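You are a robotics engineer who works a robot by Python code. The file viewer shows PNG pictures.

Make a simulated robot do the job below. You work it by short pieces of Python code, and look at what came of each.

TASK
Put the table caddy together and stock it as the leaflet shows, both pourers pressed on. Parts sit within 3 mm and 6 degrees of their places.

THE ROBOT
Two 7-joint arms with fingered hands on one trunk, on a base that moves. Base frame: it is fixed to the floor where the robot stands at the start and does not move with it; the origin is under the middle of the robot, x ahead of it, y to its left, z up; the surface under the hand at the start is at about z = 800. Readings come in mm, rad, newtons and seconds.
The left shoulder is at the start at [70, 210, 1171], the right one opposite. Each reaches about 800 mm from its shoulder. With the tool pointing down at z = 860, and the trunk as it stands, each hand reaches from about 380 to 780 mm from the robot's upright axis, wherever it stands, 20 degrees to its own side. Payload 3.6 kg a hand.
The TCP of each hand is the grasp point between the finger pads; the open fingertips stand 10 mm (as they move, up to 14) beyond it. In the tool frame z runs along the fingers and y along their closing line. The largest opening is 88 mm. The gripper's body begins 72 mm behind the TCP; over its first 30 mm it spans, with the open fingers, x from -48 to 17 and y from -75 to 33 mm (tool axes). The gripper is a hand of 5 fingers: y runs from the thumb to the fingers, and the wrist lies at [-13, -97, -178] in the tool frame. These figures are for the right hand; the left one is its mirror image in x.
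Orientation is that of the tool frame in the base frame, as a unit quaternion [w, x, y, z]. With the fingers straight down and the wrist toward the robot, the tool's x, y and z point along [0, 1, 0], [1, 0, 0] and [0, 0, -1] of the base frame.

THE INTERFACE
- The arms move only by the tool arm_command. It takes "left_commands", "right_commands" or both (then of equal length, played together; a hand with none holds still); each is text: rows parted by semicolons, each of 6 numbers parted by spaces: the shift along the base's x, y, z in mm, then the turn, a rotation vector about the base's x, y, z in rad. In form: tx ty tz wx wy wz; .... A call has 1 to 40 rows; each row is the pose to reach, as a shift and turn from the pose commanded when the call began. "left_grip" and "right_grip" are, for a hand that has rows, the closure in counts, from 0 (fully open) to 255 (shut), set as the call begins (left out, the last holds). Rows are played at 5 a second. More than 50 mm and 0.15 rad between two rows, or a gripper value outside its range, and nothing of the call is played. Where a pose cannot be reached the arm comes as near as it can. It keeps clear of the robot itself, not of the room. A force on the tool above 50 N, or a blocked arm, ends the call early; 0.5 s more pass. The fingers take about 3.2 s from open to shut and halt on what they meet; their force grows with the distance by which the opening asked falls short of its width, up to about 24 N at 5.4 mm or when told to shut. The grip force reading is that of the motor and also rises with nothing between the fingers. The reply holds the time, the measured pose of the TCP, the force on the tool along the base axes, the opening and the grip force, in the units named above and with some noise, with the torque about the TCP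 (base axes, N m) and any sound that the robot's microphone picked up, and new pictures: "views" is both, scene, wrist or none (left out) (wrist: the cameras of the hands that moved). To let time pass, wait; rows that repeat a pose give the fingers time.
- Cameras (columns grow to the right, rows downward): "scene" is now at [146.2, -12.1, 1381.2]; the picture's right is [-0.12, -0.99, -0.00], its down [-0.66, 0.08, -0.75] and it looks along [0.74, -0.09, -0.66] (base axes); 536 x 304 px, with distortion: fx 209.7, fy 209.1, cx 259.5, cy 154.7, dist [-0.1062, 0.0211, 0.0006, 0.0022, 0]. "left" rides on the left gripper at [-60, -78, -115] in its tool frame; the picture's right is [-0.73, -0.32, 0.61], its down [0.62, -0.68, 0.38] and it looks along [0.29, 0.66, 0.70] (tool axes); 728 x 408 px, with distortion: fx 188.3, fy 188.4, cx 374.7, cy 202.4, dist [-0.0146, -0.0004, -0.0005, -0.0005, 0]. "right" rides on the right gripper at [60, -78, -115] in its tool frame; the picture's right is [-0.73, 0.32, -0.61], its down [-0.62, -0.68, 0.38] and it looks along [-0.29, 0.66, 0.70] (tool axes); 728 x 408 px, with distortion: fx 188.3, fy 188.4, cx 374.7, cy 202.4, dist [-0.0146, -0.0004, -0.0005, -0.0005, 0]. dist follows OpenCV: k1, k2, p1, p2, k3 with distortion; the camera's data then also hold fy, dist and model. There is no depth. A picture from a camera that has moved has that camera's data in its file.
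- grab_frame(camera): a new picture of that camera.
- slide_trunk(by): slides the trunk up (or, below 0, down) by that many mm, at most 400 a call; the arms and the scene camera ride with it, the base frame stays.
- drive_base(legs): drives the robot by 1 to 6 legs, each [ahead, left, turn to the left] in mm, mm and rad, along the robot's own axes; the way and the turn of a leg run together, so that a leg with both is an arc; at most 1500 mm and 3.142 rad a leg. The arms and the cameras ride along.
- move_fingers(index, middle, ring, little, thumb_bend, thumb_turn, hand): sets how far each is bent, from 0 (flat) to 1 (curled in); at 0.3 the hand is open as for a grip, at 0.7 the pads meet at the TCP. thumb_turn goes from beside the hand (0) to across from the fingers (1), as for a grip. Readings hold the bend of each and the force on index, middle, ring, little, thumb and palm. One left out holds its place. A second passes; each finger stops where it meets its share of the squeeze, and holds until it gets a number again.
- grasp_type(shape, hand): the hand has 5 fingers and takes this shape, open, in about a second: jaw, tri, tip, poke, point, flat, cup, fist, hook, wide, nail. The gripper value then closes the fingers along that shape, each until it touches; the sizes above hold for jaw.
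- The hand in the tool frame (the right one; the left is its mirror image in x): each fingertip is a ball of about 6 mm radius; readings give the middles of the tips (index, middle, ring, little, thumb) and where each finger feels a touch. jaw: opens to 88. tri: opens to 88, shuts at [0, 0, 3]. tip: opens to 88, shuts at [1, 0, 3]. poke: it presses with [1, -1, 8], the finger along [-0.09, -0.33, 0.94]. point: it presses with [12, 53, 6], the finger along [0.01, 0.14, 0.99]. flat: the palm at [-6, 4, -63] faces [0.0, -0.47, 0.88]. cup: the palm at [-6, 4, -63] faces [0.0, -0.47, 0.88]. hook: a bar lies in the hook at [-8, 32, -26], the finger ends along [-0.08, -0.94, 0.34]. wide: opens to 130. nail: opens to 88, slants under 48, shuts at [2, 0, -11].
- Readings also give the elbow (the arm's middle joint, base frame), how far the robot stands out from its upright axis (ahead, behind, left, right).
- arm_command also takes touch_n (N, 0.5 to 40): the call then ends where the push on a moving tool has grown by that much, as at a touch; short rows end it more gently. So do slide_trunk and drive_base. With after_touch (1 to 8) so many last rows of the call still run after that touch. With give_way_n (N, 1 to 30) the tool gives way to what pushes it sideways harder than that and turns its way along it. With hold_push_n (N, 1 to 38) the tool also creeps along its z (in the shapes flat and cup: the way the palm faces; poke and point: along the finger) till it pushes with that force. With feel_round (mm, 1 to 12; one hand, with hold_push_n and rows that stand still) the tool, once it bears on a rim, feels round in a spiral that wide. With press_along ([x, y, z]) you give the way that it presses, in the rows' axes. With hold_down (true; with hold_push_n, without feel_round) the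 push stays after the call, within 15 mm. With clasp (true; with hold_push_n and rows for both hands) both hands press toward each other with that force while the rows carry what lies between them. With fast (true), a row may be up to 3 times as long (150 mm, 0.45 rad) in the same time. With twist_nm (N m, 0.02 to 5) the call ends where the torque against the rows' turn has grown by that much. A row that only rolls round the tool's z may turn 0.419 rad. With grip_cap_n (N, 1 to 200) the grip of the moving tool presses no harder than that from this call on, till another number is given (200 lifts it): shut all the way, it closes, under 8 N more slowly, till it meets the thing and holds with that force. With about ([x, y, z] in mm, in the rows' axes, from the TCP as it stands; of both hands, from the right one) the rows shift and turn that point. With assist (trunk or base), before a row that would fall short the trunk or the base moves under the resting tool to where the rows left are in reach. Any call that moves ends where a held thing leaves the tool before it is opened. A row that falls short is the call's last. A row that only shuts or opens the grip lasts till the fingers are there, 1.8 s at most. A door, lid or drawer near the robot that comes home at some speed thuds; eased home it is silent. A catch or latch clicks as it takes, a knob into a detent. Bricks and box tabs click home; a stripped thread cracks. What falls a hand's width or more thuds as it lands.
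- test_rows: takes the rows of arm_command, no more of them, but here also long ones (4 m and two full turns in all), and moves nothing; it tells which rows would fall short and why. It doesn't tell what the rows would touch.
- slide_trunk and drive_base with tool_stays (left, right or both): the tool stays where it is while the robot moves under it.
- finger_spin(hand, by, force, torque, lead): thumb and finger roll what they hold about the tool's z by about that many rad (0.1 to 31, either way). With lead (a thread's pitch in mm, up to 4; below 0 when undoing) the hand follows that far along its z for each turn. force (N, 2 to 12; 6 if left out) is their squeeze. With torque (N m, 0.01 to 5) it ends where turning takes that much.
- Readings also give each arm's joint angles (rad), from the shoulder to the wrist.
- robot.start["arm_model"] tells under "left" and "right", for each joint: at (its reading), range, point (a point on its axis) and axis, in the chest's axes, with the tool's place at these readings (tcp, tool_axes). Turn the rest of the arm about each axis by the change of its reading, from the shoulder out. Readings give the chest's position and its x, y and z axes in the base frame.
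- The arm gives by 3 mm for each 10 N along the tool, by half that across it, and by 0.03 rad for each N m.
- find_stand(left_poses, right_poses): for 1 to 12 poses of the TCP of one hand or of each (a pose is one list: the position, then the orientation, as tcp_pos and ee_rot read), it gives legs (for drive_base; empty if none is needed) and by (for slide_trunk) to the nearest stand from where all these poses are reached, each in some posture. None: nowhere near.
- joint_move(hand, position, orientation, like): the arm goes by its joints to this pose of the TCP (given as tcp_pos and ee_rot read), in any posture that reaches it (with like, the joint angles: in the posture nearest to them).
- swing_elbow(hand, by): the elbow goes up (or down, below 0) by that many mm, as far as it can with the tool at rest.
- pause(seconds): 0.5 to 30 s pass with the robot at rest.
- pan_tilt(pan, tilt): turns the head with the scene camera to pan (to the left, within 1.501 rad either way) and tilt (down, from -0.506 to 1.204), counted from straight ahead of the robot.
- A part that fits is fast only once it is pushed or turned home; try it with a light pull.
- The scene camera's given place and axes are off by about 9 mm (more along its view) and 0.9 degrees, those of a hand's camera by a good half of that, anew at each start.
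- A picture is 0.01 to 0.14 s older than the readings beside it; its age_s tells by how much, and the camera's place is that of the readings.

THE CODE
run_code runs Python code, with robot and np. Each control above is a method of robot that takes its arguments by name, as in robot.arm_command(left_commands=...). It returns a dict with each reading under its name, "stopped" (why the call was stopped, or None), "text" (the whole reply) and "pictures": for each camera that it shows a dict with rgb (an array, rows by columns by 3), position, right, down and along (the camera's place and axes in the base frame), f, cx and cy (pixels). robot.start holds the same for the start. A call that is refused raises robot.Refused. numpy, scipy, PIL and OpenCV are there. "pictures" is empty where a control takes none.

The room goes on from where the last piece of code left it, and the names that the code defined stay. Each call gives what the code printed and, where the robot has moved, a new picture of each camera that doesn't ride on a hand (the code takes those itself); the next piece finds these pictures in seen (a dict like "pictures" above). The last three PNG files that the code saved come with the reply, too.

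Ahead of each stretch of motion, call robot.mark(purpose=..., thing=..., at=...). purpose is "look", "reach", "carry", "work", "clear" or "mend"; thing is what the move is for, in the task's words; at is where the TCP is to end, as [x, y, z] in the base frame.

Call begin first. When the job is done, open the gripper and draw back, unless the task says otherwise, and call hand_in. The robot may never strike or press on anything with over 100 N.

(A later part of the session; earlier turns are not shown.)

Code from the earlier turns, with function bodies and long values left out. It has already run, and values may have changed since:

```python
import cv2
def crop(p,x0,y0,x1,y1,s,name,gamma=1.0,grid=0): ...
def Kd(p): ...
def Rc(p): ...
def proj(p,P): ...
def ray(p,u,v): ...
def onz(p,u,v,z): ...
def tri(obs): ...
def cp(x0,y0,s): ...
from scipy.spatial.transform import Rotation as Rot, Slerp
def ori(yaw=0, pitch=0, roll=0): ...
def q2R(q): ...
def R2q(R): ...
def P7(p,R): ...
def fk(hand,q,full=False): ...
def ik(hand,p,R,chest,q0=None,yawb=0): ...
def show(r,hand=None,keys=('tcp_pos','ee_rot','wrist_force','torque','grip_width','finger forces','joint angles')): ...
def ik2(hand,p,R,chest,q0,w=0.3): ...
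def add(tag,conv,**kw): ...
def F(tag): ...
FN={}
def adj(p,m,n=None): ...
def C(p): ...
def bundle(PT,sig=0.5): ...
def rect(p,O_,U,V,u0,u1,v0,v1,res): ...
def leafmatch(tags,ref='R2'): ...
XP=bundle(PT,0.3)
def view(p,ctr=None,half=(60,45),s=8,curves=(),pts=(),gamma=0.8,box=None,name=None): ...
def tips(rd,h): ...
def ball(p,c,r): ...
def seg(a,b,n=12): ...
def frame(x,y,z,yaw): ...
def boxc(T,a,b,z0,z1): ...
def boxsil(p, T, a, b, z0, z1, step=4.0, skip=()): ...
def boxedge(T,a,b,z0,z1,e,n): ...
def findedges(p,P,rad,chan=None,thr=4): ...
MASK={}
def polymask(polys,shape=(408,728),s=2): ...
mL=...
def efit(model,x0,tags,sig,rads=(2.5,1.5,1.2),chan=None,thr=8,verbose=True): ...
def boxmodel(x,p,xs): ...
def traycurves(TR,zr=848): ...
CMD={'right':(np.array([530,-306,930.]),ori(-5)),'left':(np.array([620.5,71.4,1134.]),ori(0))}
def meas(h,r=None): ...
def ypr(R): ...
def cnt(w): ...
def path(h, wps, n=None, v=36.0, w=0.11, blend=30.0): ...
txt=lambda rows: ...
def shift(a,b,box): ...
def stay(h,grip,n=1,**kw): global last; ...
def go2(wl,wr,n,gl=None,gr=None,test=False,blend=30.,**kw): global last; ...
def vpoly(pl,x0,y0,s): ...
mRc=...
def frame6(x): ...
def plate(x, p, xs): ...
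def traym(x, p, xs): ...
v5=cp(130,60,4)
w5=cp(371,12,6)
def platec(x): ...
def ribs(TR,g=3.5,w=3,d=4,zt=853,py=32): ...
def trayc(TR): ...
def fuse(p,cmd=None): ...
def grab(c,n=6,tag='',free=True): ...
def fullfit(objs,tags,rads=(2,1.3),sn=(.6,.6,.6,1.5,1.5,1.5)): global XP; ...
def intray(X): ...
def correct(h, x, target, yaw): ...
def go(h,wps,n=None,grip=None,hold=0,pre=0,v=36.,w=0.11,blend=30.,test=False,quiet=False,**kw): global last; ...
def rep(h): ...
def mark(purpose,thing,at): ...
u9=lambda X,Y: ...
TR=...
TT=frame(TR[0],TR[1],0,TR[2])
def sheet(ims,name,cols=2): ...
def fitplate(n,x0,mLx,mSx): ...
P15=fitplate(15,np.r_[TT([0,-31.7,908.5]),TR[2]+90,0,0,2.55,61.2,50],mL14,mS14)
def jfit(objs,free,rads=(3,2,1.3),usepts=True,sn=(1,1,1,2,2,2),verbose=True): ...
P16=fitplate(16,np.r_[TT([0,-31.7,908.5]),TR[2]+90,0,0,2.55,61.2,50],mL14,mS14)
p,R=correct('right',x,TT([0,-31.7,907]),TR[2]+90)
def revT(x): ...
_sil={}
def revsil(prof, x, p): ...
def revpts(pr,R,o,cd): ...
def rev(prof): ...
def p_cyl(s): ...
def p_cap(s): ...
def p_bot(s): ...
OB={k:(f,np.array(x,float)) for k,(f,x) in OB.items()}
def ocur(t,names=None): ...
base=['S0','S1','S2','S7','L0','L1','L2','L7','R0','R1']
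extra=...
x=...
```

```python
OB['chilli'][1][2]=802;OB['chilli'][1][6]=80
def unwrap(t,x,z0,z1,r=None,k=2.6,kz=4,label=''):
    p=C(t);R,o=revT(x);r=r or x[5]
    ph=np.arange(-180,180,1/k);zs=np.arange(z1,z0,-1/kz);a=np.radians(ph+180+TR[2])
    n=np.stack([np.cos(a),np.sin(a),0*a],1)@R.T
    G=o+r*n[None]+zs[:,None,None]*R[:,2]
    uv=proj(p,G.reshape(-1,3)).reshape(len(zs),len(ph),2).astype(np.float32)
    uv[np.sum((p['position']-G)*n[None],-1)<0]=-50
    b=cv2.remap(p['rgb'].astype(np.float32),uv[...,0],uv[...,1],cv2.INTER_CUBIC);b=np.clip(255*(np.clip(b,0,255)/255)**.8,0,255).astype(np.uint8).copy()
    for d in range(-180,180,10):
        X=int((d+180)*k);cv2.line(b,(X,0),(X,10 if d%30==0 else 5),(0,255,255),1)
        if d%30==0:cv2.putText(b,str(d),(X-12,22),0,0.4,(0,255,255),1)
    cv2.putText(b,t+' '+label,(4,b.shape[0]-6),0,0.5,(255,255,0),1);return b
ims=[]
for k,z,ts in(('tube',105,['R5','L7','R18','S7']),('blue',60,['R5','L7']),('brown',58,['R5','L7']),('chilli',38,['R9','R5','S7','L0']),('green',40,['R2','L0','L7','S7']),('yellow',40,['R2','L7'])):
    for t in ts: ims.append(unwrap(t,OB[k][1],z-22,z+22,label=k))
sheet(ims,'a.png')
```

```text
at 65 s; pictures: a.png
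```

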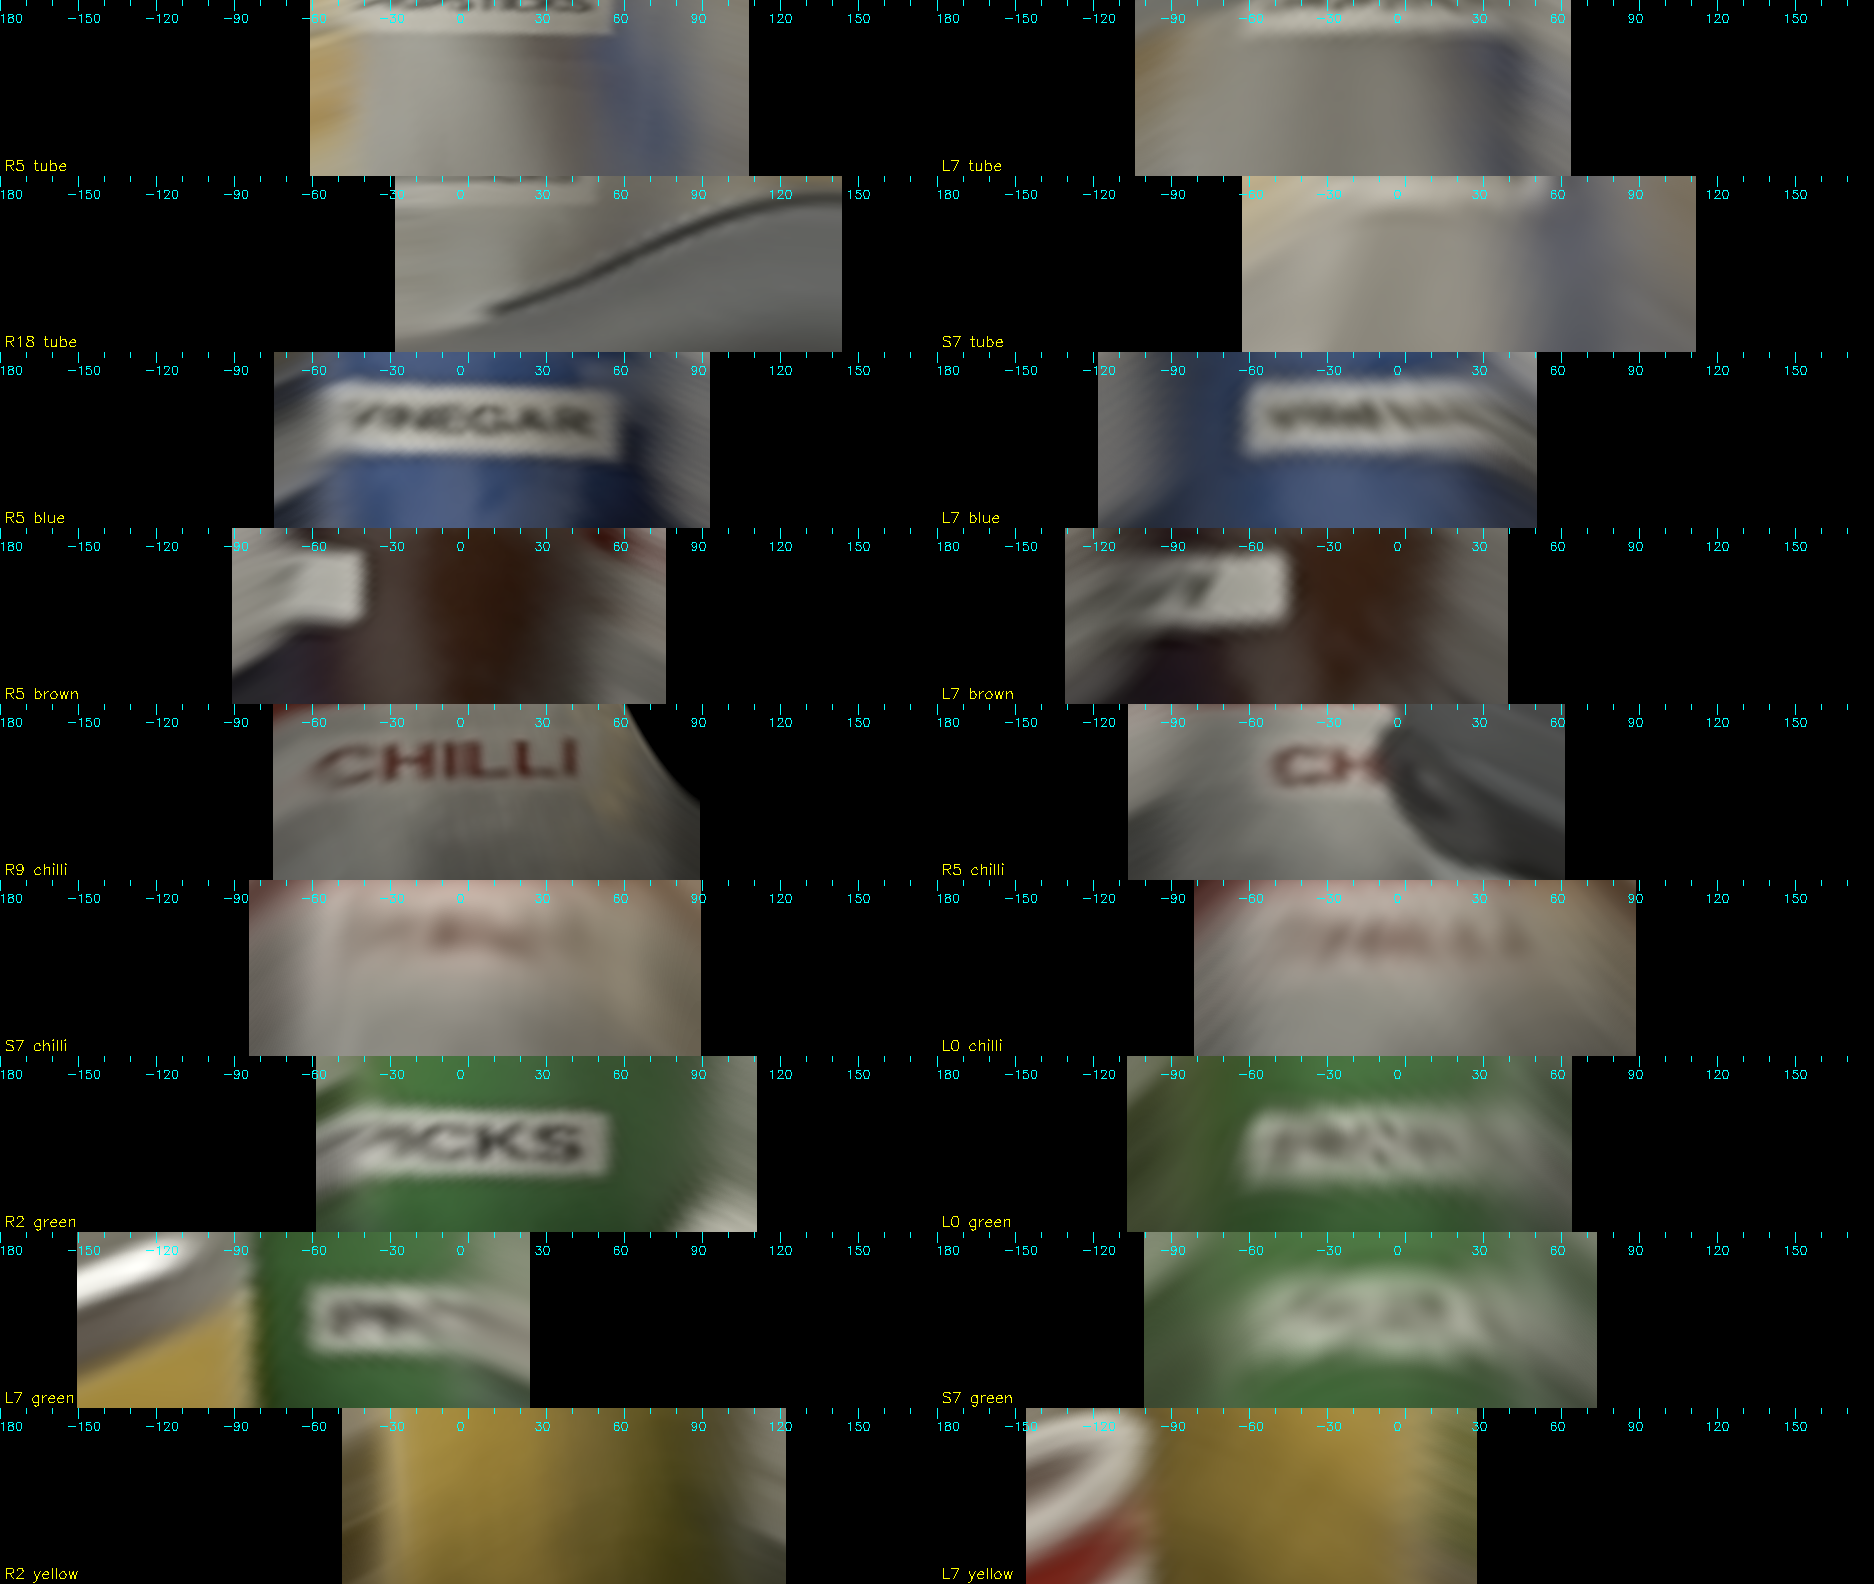

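```python
def intool(X,t):
    P,R=F(t)['tool'];return R.inv().apply(np.array(X)-P)
for n,a,b in(('PIP',(1040,568),(598,442)),('DIP',(978,632),(668,508)),('MCP',(1200,505),(552,295)),('tIP',(963,745),(797,420)),('tMCP',(1120,755),(838,245))):
    X,e=tri([(C('R5'),*v5(*a)),(C('L5'),*w5(*b))]);print(n,intool(X,'R5'),e)
def toolrect(t,P,R,plane,c,rng,res=0.25):
    Rm=R.as_matrix()
    if plane=='x': U,V,O_=Rm[:,1],-Rm[:,2],P+c*Rm[:,0]
    else: U,V,O_=Rm[:,0],-Rm[:,2],P+c*Rm[:,1]
    b=np.clip(255*(np.clip(rect(C(t),O_,U,V,*rng,res)[0],0,255)/255)**.6,0,255).astype(np.uint8).copy()
    for u in range(rng[0],rng[1],20):
        for v in range(rng[2],rng[3],20):
            q=(int((u-rng[0])/res),int((rng[3]-v)/res));cv2.drawMarker(b,q,(0,255,255),cv2.MARKER_CROSS,5)
            if u==0 or v==0: cv2.putText(b,str(u or v),(q[0]+2,q[1]-2),0,0.4,(255,255,0),1)
    return b
sheet([toolrect('L5',*F('R5')['tool'],'x',6,(-140,80,-20,200)),toolrect('R14',*F('L14')['tool'],'x',-6,(-140,80,-20,200)),toolrect('L14',*F('R14')['tool'],'y',25,(-100,120,-20,200)),toolrect('S9',*F('R9')['tool'],'x',6,(-160,60,-20,200))],'a.png')
```

```text
PIP [ 12.44  21.61 -24.88] [array([ 1.6, -0.6]), array([0.7, 0.8])]
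DIP [11.18 13.49 -4.53] [array([-1.2,  0.6]), array([-0.6, -0.5])]
MCP [  6.38  24.33 -56.8 ] [array([ 0.8, -0.2]), array([0.2, 0.4])]
tIP [  7.29 -12.8  -12.75] [array([ 1.1, -0.7]), array([0.6, 0.4])]
tMCP [  2.48 -20.87 -45.27] [array([-2.3,  0.8]), array([-0.7, -1. ])]
at 65 s; pictures: a.png
```

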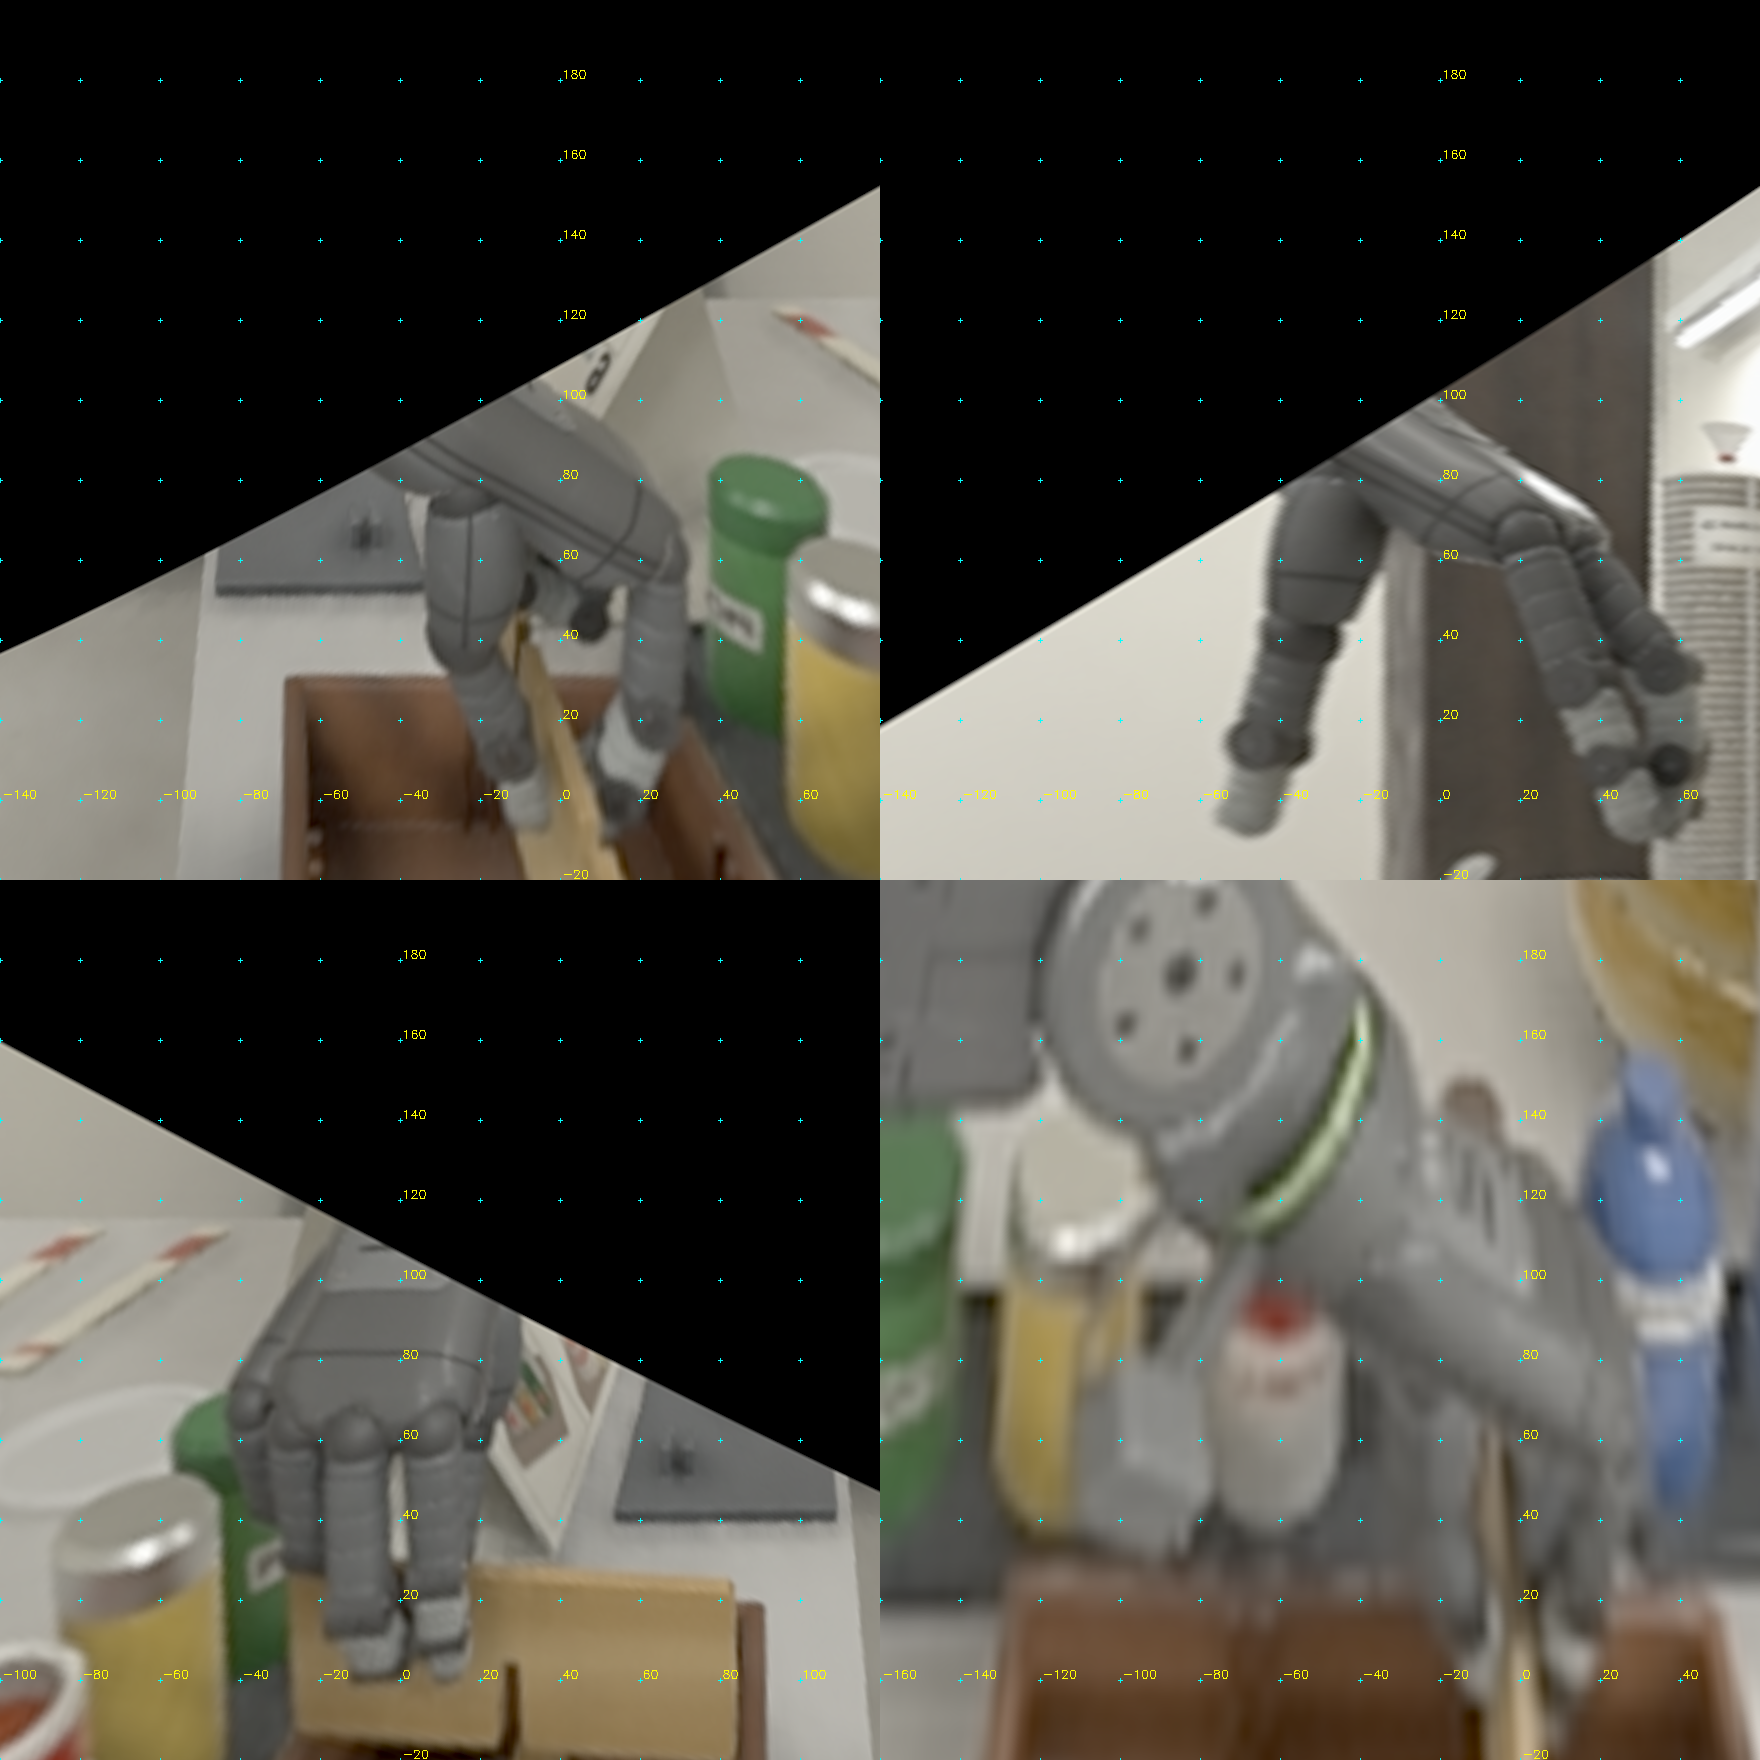

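```python
def handcaps(w,h,shape='tri'):
    I=lambda a,b,c:np.array([np.interp(w,[0,46,88],[a[k],b[k],c[k]]) for k in range(3)])
    cs=[]
    def chain(ps,rs): 
        for i in range(len(ps)-1): cs.append((np.array(ps[i],float),np.array(ps[i+1],float),rs[i],rs[i+1]))
    fing=[(9,7,24,-57),(-9,-7,26,-57)] if shape=='tri' else [(9,5,24,-57),(-9,-9,26,-57),(-24,-23,23,-59),(-39,-36,17,-62)]
    for xm,xt,ym,zm in fing:
        dz=-13 if xm<-30 else 0
        chain([(xm,ym,zm),I((xm,23,-25+dz/2),(xm,38,-27+dz/2),(xm,47,-31+dz/2)),I((xt,14,-5+dz),(xt,36.5,-6+dz),(xt,54,-9+dz)),(xt,w/2+6,3+dz)],[8.5,7.5,6.5,6])
    if shape=='tri':
        chain([(-24,23,-59),(-23,17,-29),(-22,-1,-35),(-21,-6,-44)],[8,7.5,6.5,6]);chain([(-39,17,-62),(-37,12,-36),(-32,-3,-41),(-31,-7,-49)],[8.5,7.5,6.5,6])
    chain([(1,-22,-75),I((1,-22,-42),(1,-32,-42),(1,-35,-42)),I((0,-13,-13),(0,-33,-13),(0,-46,-14)),(0,-w/2-6.5,2)],[14,11,7.5,6.5])
    for xm,xw in((5,3),(-13,-13),(-35,-30)): chain([(xm,15,-65),(xw,-42,-100)],[12.5,15])
    chain([(-13,-62,-131),(-13,-97,-178)],[41,52]);chain([(63,-85,-123),(63,-85,-123.1)],[19,19]);chain([(60,-85,-128),(22,-65,-135)],[8,8])
    S=np.vstack([np.c_[np.linspace(a,b,n),np.linspace(r0,r1,n)] for a,b,r0,r1 in cs for n in[max(2,int(np.linalg.norm(b-a)/4))]])
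    if h=='left': S[:,0]*=-1
    return S
def dprof(pr,c,P):
    # signed distance to an upright body of revolution
    pr=np.array(pr,float);poly=np.vstack([[0,pr[0,1]],pr,[0,pr[-1,1]]]);q=np.c_[np.hypot(P[:,0]-c[0],P[:,1]-c[1]),P[:,2]-c[2]]
    A=poly[:-1][None];B=poly[1:][None];t=np.clip(np.sum((q[:,None]-A)*(B-A),-1)/(np.sum((B-A)**2,-1)+1e-9),0,1)
    d=np.linalg.norm(q[:,None]-A-t[...,None]*(B-A),axis=-1).min(1)
    ins=(q[:,1]>pr[0,1])&(q[:,1]<pr[-1,1])&(q[:,0]<np.interp(q[:,1],pr[:,1],pr[:,0]))
    return np.where(ins,-d,d)
print(XP['leafBL'],XP['leafTL'],XP['leafBR'])
LB=XP['leafBL'].copy();Lu=(XP['leafBR']-LB)/np.linalg.norm(XP['leafBR']-LB);Lv=XP['leafTL']-LB;Lv-=Lu*(Lv@Lu);Lv/=np.linalg.norm(Lv);Ln=np.cross(Lu,Lv)
def dleaf(P):
    q=np.c_[-(P-LB)@Lu,(P-LB)@Ln,P[:,2]-XP['leafTL'][2]];return np.linalg.norm(np.maximum(q,0),axis=1)+np.minimum(q.max(1),0)
def p_bowl(s): return [(s[0],0),(s[2],s[3]),(s[4],s[1])]
bx,=jfit([dict(model=rev(p_bowl),x=[880,215,798,0,0,50,175,90,60,95],sig=[20,20,1,.01,.01,20,20,10,10,10],tags=['S7','S13','R5','R1','L1'])],[],rads=(8,5,3,2),verbose=False);print(bx)
def hcur(t,h,src,w,shape='tri'):
    P,R=F(src)['tool'];S=handcaps(w,h,shape)[::2];return [ball(C(t),P+R.apply(s[:3]),s[3]) for s in S]
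bc=lambda t:rev(p_bowl)(bx,C(t),bx)
sheet([view(C('S9'),box=(130,90,310,250),s=5,curves=hcur('S9','right','R9',0)+bc('S9')),view(C('R14'),box=(400,0,620,220),s=4,curves=hcur('R14','left','L14',88,'jaw')+bc('R14')),
 view(C('L5'),box=(400,0,560,140),s=6,curves=hcur('L5','right','R5',0)),view(C('L1'),box=(480,0,700,230),s=4,curves=[seg(LB,XP['leafTL']),seg(LB,LB+[152,-14,-4]),seg(LB+[152,-14,-4],XP['leafTL'])],gamma=1.2)],'a.png')
```

```text
[ 582.91 -177.3   803.23] [ 734.1  -189.89 1061.3 ] [ 545.6  -591.03  805.05]
[885.16 209.55 797.32  -0.    -0.    61.09 188.37  90.81  33.98  92.9 ]
at 65 s; pictures: a.png
```

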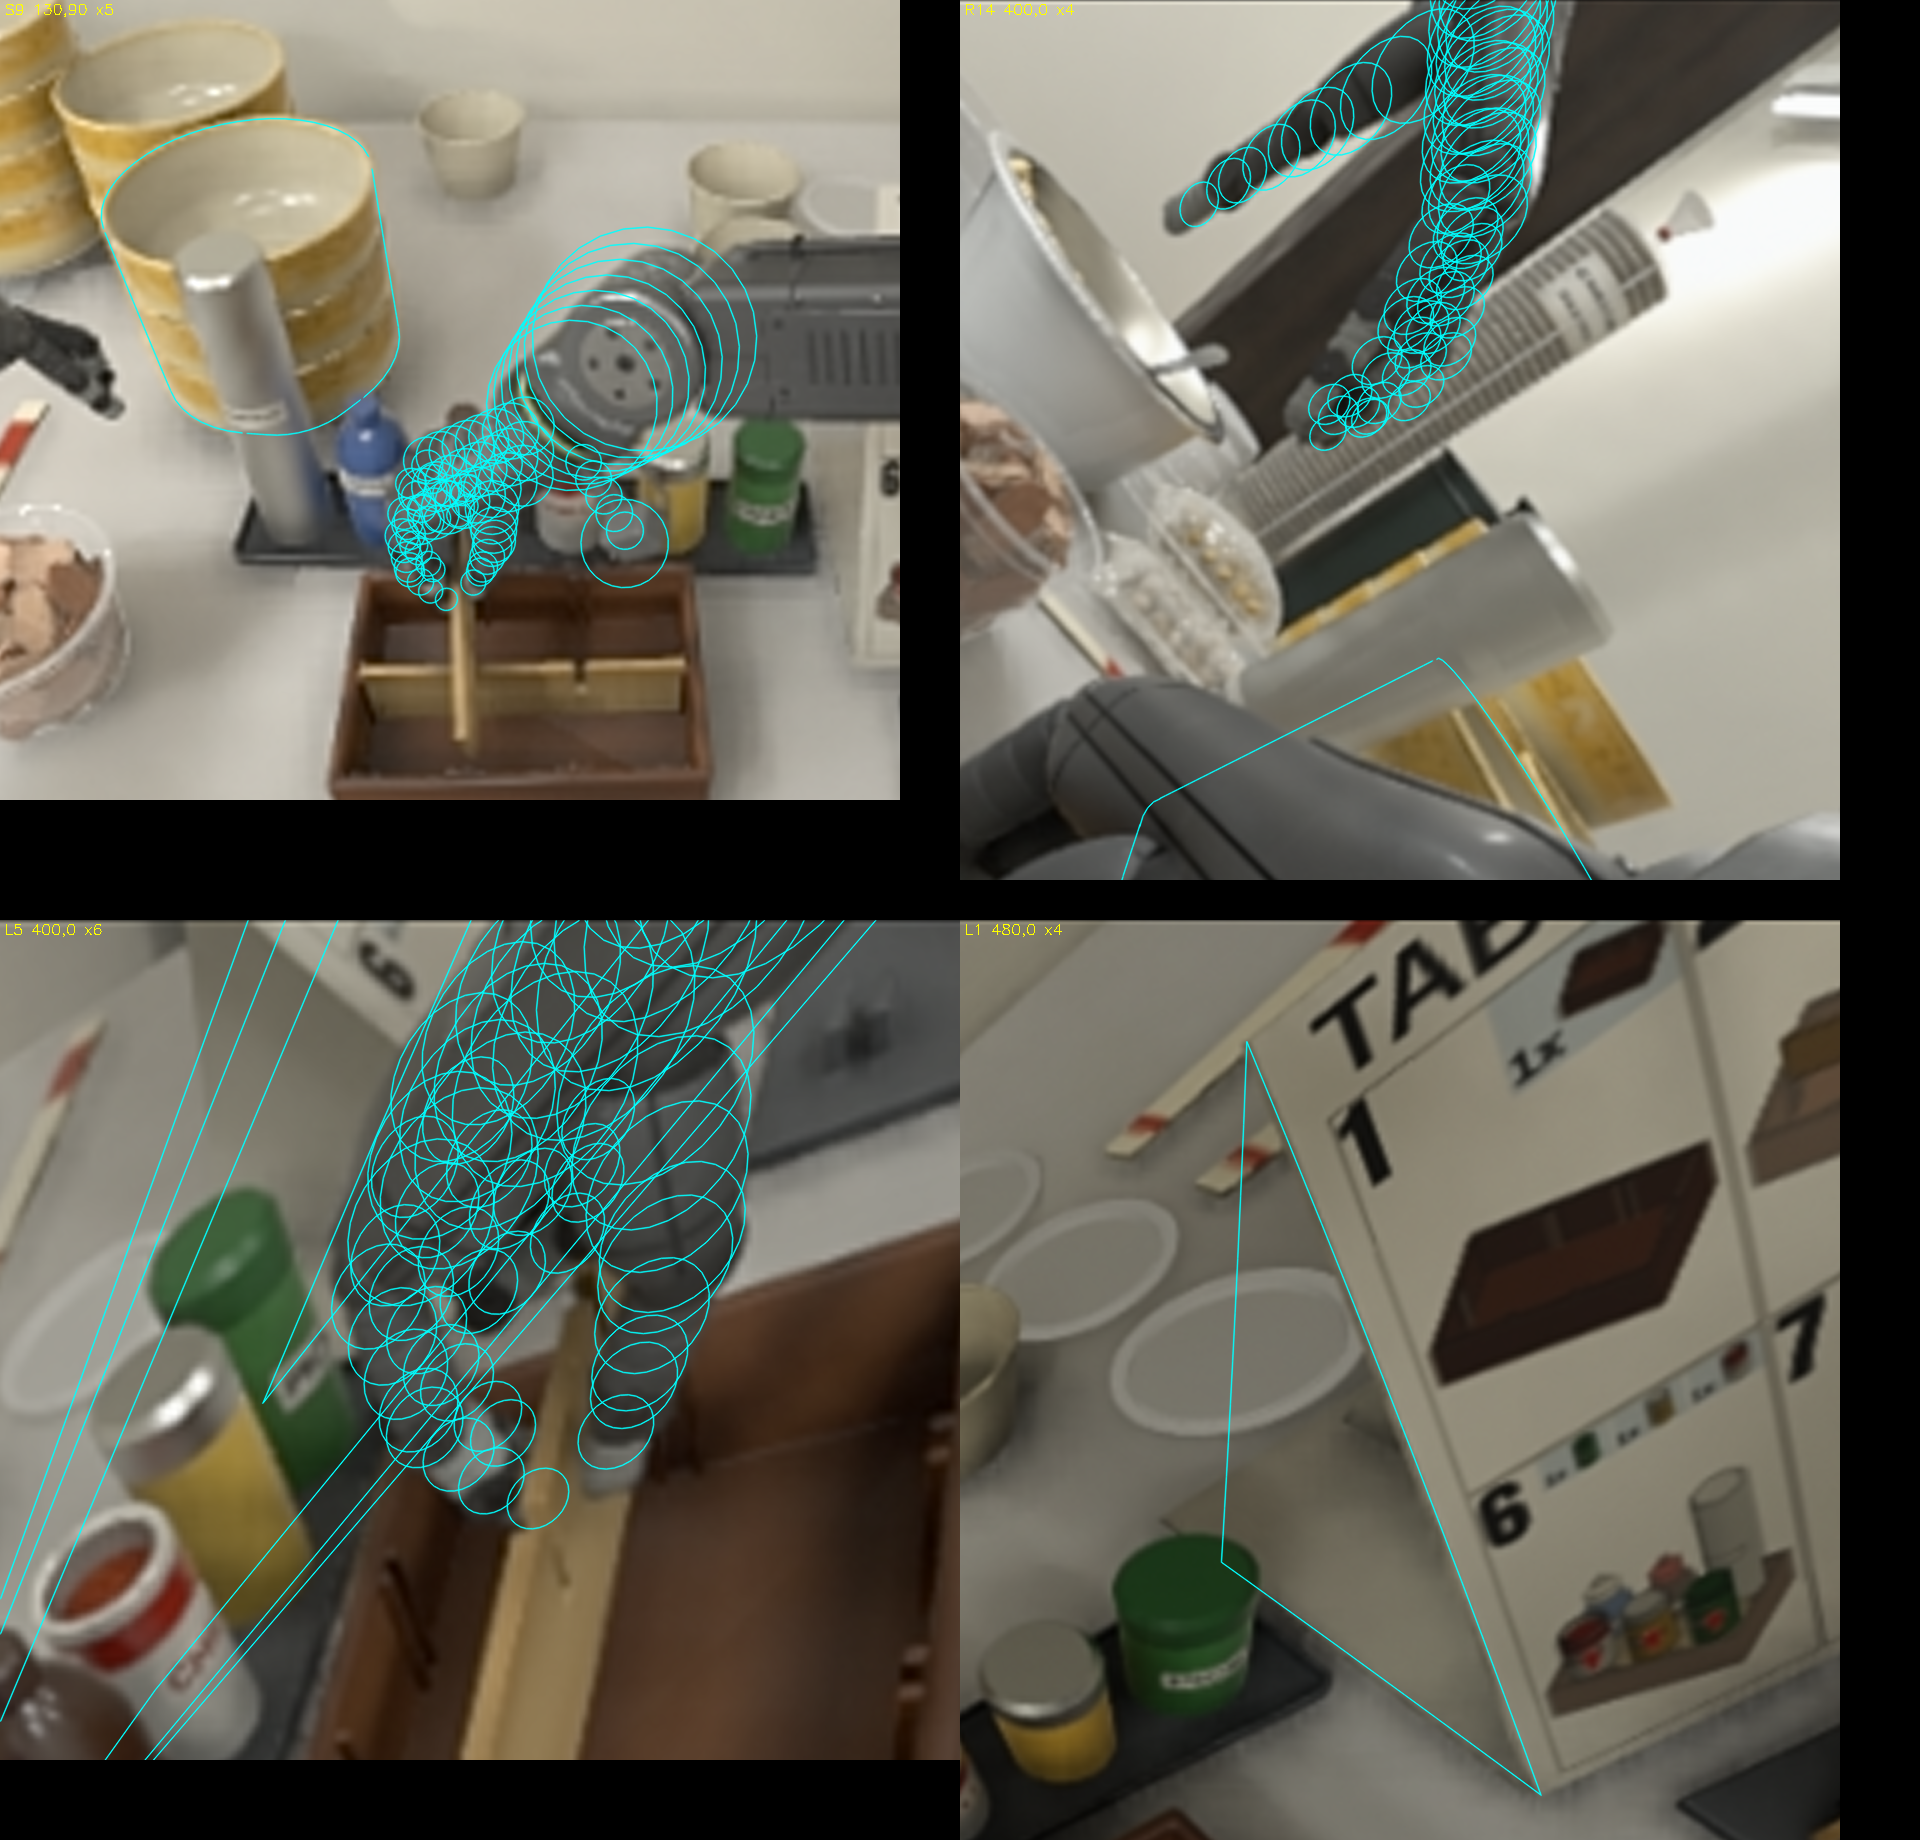

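```python
W={k:(np.array(f(x[5:])),x[:3].copy()) for k,(f,x) in OB.items()};W['bowls']=(np.array(p_bowl(bx[5:])),bx[:3])
CELL={k:TT([a*32,b*63.7,804.5]) for k,(a,b) in dict(blue=(1,1),brown=(1,0),tube=(1,-1),chilli=(-1,1),yellow=(-1,0),green=(-1,-1)).items()}
def dtray(P):
    q=Rot.from_euler('z',-TR[2],degrees=True).apply(P-[TR[0],TR[1],0]);q=np.c_[np.abs(q[:,0])-69.5,np.abs(q[:,1])-101.3,q[:,2]-854.5];return np.linalg.norm(np.maximum(q,0),axis=1)+np.minimum(q.max(1),0)
from functools import lru_cache
hc=lru_cache(None)(handcaps)
def clear(h,p,R,w,world=None,skip=(),shape='tri',full=False):
    S=hc(w,h,shape);P=np.array(p)+R.apply(S[:,:3]);d={}
    for k,(pr,c) in (world or W).items():
        if k not in skip: d[k]=(dprof(pr,c,P)-S[:,3]).min()
    d['leaf']=(dleaf(P)-S[:,3]).min();d['tray']=(dtray(P)-S[:,3]).min()
    if 'table' not in skip: d['table']=(P[:,2]-S[:,3]).min()-801
    if full: return {k:round(float(v),1) for k,v in d.items() if v<30}
    k=min(d,key=d.get);return round(float(d[k]),1),k
def moved(world,*ks): 
    w=dict(world)
    for k in ks: w[k]=(w[k][0],CELL[k])
    return w
ch=np.array([118,15,1172.]);qL=[1.8,0.6,-1.9,1.8,1.5,-1,1]
def ikm(h,p,R): q,e,m=ik2(h,p,R,ch,qL,w=0.05);return round(e,1),round(m,2)
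W1=moved(W,'tube')
for y0 in (-103,-90,-75,-60,-45):
  for hh,ww in((74,62),(112,36)):
    pk=W['brown'][1]+[0,0,hh];pl=CELL['brown']+[0,0,hh]
    print(y0,hh,clear('left',pk,ori(y0),ww,W1,full=True),ikm('left',pk,ori(y0)),'|',clear('left',pl,ori(y0+100),ww,W1,['brown'],full=True),clear('left',pl+[0,0,60],ori(y0+100),ww,W1,['brown']),ikm('left',pl,ori(y0+100)))
for y0 in(-45,-30,-10): print('tube',y0,clear('left',W['tube'][1]+[0,0,221],ori(y0),70,full=True),ikm('left',W['tube'][1]+[0,0,221],ori(y0)),ikm('left',CELL['tube']+[0,0,221],ori(y0)),ikm('left',CELL['tube']+[0,0,290],ori(y0)))
```

```text
-103 74 {'blue': -3.2, 'brown': 5.0, 'chilli': -5.8} (np.float64(0.0), np.float64(0.27)) | {'tube': 21.3, 'tray': 15.0} (20.9, 'tube') (np.float64(0.0), np.float64(0.3))
-103 112 {'blue': 20.4, 'brown': 7.5, 'chilli': 26.1} (np.float64(0.0), np.float64(0.26)) | {'tube': 21.3} (22.7, 'tube') (np.float64(0.0), np.float64(0.3))
-90 74 {'blue': -0.8, 'brown': 5.0, 'chilli': -5.8} (np.float64(0.0), np.float64(0.44)) | {'tube': 19.5, 'tray': 15.0} (19.1, 'tube') (np.float64(0.0), np.float64(0.29))
-90 112 {'blue': 21.8, 'brown': 7.5, 'chilli': 26.7} (np.float64(0.0), np.float64(0.42)) | {'tube': 19.3} (23.7, 'tube') (np.float64(0.0), np.float64(0.3))
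-75 74 {'blue': 6.0, 'brown': 5.0, 'chilli': -5.8} (np.float64(0.0), np.float64(0.66)) | {'tube': 9.9, 'tray': 15.0} (13.0, 'tube') (np.float64(0.0), np.float64(0.24))
-75 112 {'blue': 25.5, 'brown': 7.5, 'chilli': 26.0} (np.float64(0.0), np.float64(0.64)) | {'tube': 10.9} (17.4, 'tube') (np.float64(0.0), np.float64(0.25))
-60 74 {'blue': 15.1, 'brown': 5.0, 'chilli': -2.6} (np.float64(0.0), np.float64(0.71)) | {'tube': -4.1, 'tray': 15.0} (3.3, 'tube') (np.float64(0.0), np.float64(0.19))
-60 112 {'blue': 29.7, 'brown': 7.5, 'chilli': 26.6} (np.float64(0.0), np.float64(0.7)) | {'tube': -2.7} (11.1, 'tube') (np.float64(0.0), np.float64(0.21))
-45 74 {'blue': 21.4, 'brown': 5.0, 'chilli': 7.9} (np.float64(0.0), np.float64(0.64)) | {'tube': -19.6, 'tray': 15.0} (-7.2, 'tube') (np.float64(0.0), np.float64(0.14))
-45 112 {'brown': 7.5, 'chilli': 28.6} (np.float64(0.0), np.float64(0.68)) | {'tube': -16.8} (4.5, 'tube') (np.float64(0.0), np.float64(0.15))
tube -45 {'tube': 7.6} (np.float64(0.0), np.float64(0.48)) (np.float64(0.0), np.float64(0.47)) (np.float64(0.0), np.float64(0.43))
tube -30 {'tube': 7.6} (np.float64(0.0), np.float64(0.55)) (np.float64(0.0), np.float64(0.39)) (np.float64(0.0), np.float64(0.34))
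tube -10 {'tube': 7.6} (np.float64(0.0), np.float64(0.47)) (np.float64(0.0), np.float64(0.3)) (np.float64(0.0), np.float64(0.3))
at 65 s; pictures: none, as the robot has not moved
```

```python
def pathclear(h,wps,w,world=None,skip=(),held=None,blend=30.,shape='tri'):
    rows,_=path(h,wps,60,blend=blend);p0,R0_=CMD[h];best={};world=world or W
    if held:
        pr,c=world[held];a=np.linspace(0,2*np.pi,24,endpoint=False);zs=np.linspace(pr[0,1],pr[-1,1],14);rs=np.interp(zs,pr[:,1],pr[:,0])
        H=R0_.inv().apply(np.vstack([np.c_[r*np.cos(a),r*np.sin(a),0*a+z] for r,z in zip(rs,zs)])+c-p0)
    for r in rows:
        p=p0+r[:3];R=Rot.from_rotvec(r[3:])*R0_
        for k,v in clear(h,p,R,w,world,tuple(skip)+((held,) if held else ()),shape,True).items(): best[k]=min(best.get(k,99),v)
        if held:
            P=p+R.apply(H)
            for k,v in [(k,dprof(*world[k],P).min()) for k in world if k!=held]+[('tray',dtray(P).min()),('leaf',dleaf(P).min())]:
                if v<30: best['held-'+k]=min(best.get('held-'+k,99),round(float(v),1))
    return best
gt=W['tube'][1]+[0,0,235.7-14]
wl=[([650,245,1075],ori(-40)),(gt+[0,0,55],ori(-30)),(gt,None)]
wr=[(CMD['right'][0]+[0,0,85],None),([535,-195,940],ori(45))]
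print(pathclear('left',wl,70),pathclear('right',wr,22));go2(wl,wr,13,test=True)
mark('clear','second short divider',CMD['right'][0])
stay('right',cnt(24))
mark('reach','chopstick tube',gt)
last=robot.grasp_type(shape='tri',hand='left')
go2(wl,wr,13,gl=cnt(70))
S19=grab('scene',8,'S19');R19=grab('right',8,'R19');L19=grab('left',8,'L19')
tp=tips(last,'left')
sheet([view(C(t),gt-[0,0,40],hf,s,ocur(t,['tube'])+[ball(C(t),c,6) for c in tp[[0,1,4]]],gamma=.7) for t,hf,s in(('L19',(110,100),4),('S19',(44,40),10))],'a.png')
view(C('R19'),box=(0,0,728,408),s=2.5,gamma=0.7,name='b.png',curves=trayc(TR));
```

```text
{'tube': 7.9} {'tray': -22.6}
every row is in reach
left fingertips at the last pose, as now bent (base frame): [[775.0, 155.0, 1021.0], [783.0, 167.0, 1020.0], [790.0, 179.0, 1023.0], [794.0, 191.0, 1039.0], [691.0, 208.0, 1022.0]]
right fingertips at the last pose, as now bent (base frame): [[536.0, -187.0, 936.0], [543.0, -197.0, 936.0], [547.0, -213.0, 994.0], [553.0, -221.0, 998.0], [532.0, -201.0, 937.0]]
right stopped: None t 66.6 pos [592.2  -6.8 839.7] ypr [92.5   6.32  0.55] | cmd [592.66  -6.58 841.2 ] [92.46  6.15  0.37]
    {'wrist_force': [-0.4, -0.3, -0.3], 'mean force': [0.13, 0.37, 0.09], 'torque': [0.0, -0.04, 0.0], 'grip_width': 24.5, 'finger_force': 0.1, 'finger forces': [0.1, 0.0, 0.1, 0.0, 0.0, 0.0], 'fingertips': [[7.7, 17.9, 2.4], [-7.8, 17.3, 2.9], [-21.0, -6.2, -46.8], [-30.1, -7.1, -51.8], [0.5, -19.4, 2.3]], 'joint angles': [1.326, 0.602, -1.752, 1.59, 1.984, -0.695, -0.949], 'elbow': [444.9, -348.6, 1104.7]}
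    {'chest position': [118.2, 14.9, 1171.5]}
left stopped: None t 71.5 pos [ 734.1  183.3 1022.8] ypr [-30.     0.3   -0.17] | cmd [ 736.73  183.23 1022.4 ] [-30.  -0.   0.]
    {'wrist_force': [-0.5, -0.1, -0.1], 'torque': [-0.02, 0.03, -0.03], 'grip_width': 68.8, 'finger_force': 0.1, 'finger forces': [0.1, 0.2, 0.0, 0.1, 0.0, 0.0], 'fingertips': [[-6.7, 40.9, 4.4], [6.8, 41.8, 2.8], [21.1, -5.6, -46.7], [31.0, -6.7, -51.8], [0.3, -41.6, 2.7]], 'joint angles': [1.843, 0.763, -1.885, 1.539, 1.597, -0.822, 0.29], 'elbow': [417.0, 416.3, 1229.4]}
    {'chest position': [119.7, 14.4, 1174.4]}
right stopped: None t 71.5 pos [ 534.9 -195.8  939. ] ypr [45.33  0.11  0.04] | cmd [ 535. -195.  940.] [45. -0.  0.]
    {'wrist_force': [1.2, -0.1, -0.4], 'torque': [-0.02, 0.02, 0.01], 'grip_width': 24.5, 'finger_force': 0.0, 'finger forces': [0.0, 0.0, 0.0, 0.0, 0.0, 0.0], 'fingertips': [[7.7, 17.9, 2.4], [-7.8, 17.3, 2.9], [-21.0, -6.2, -46.8], [-30.1, -7.1, -51.8], [0.5, -19.4, 2.3]], 'joint angles': [1.728, 1.337, -1.951, 2.279, 1.306, -0.738, 0.23], 'elbow': [280.9, -488.2, 1177.9]}
    {'chest position': [119.7, 14.4, 1174.4]}
at 72 s; pictures: scene, a.png, b.png
```

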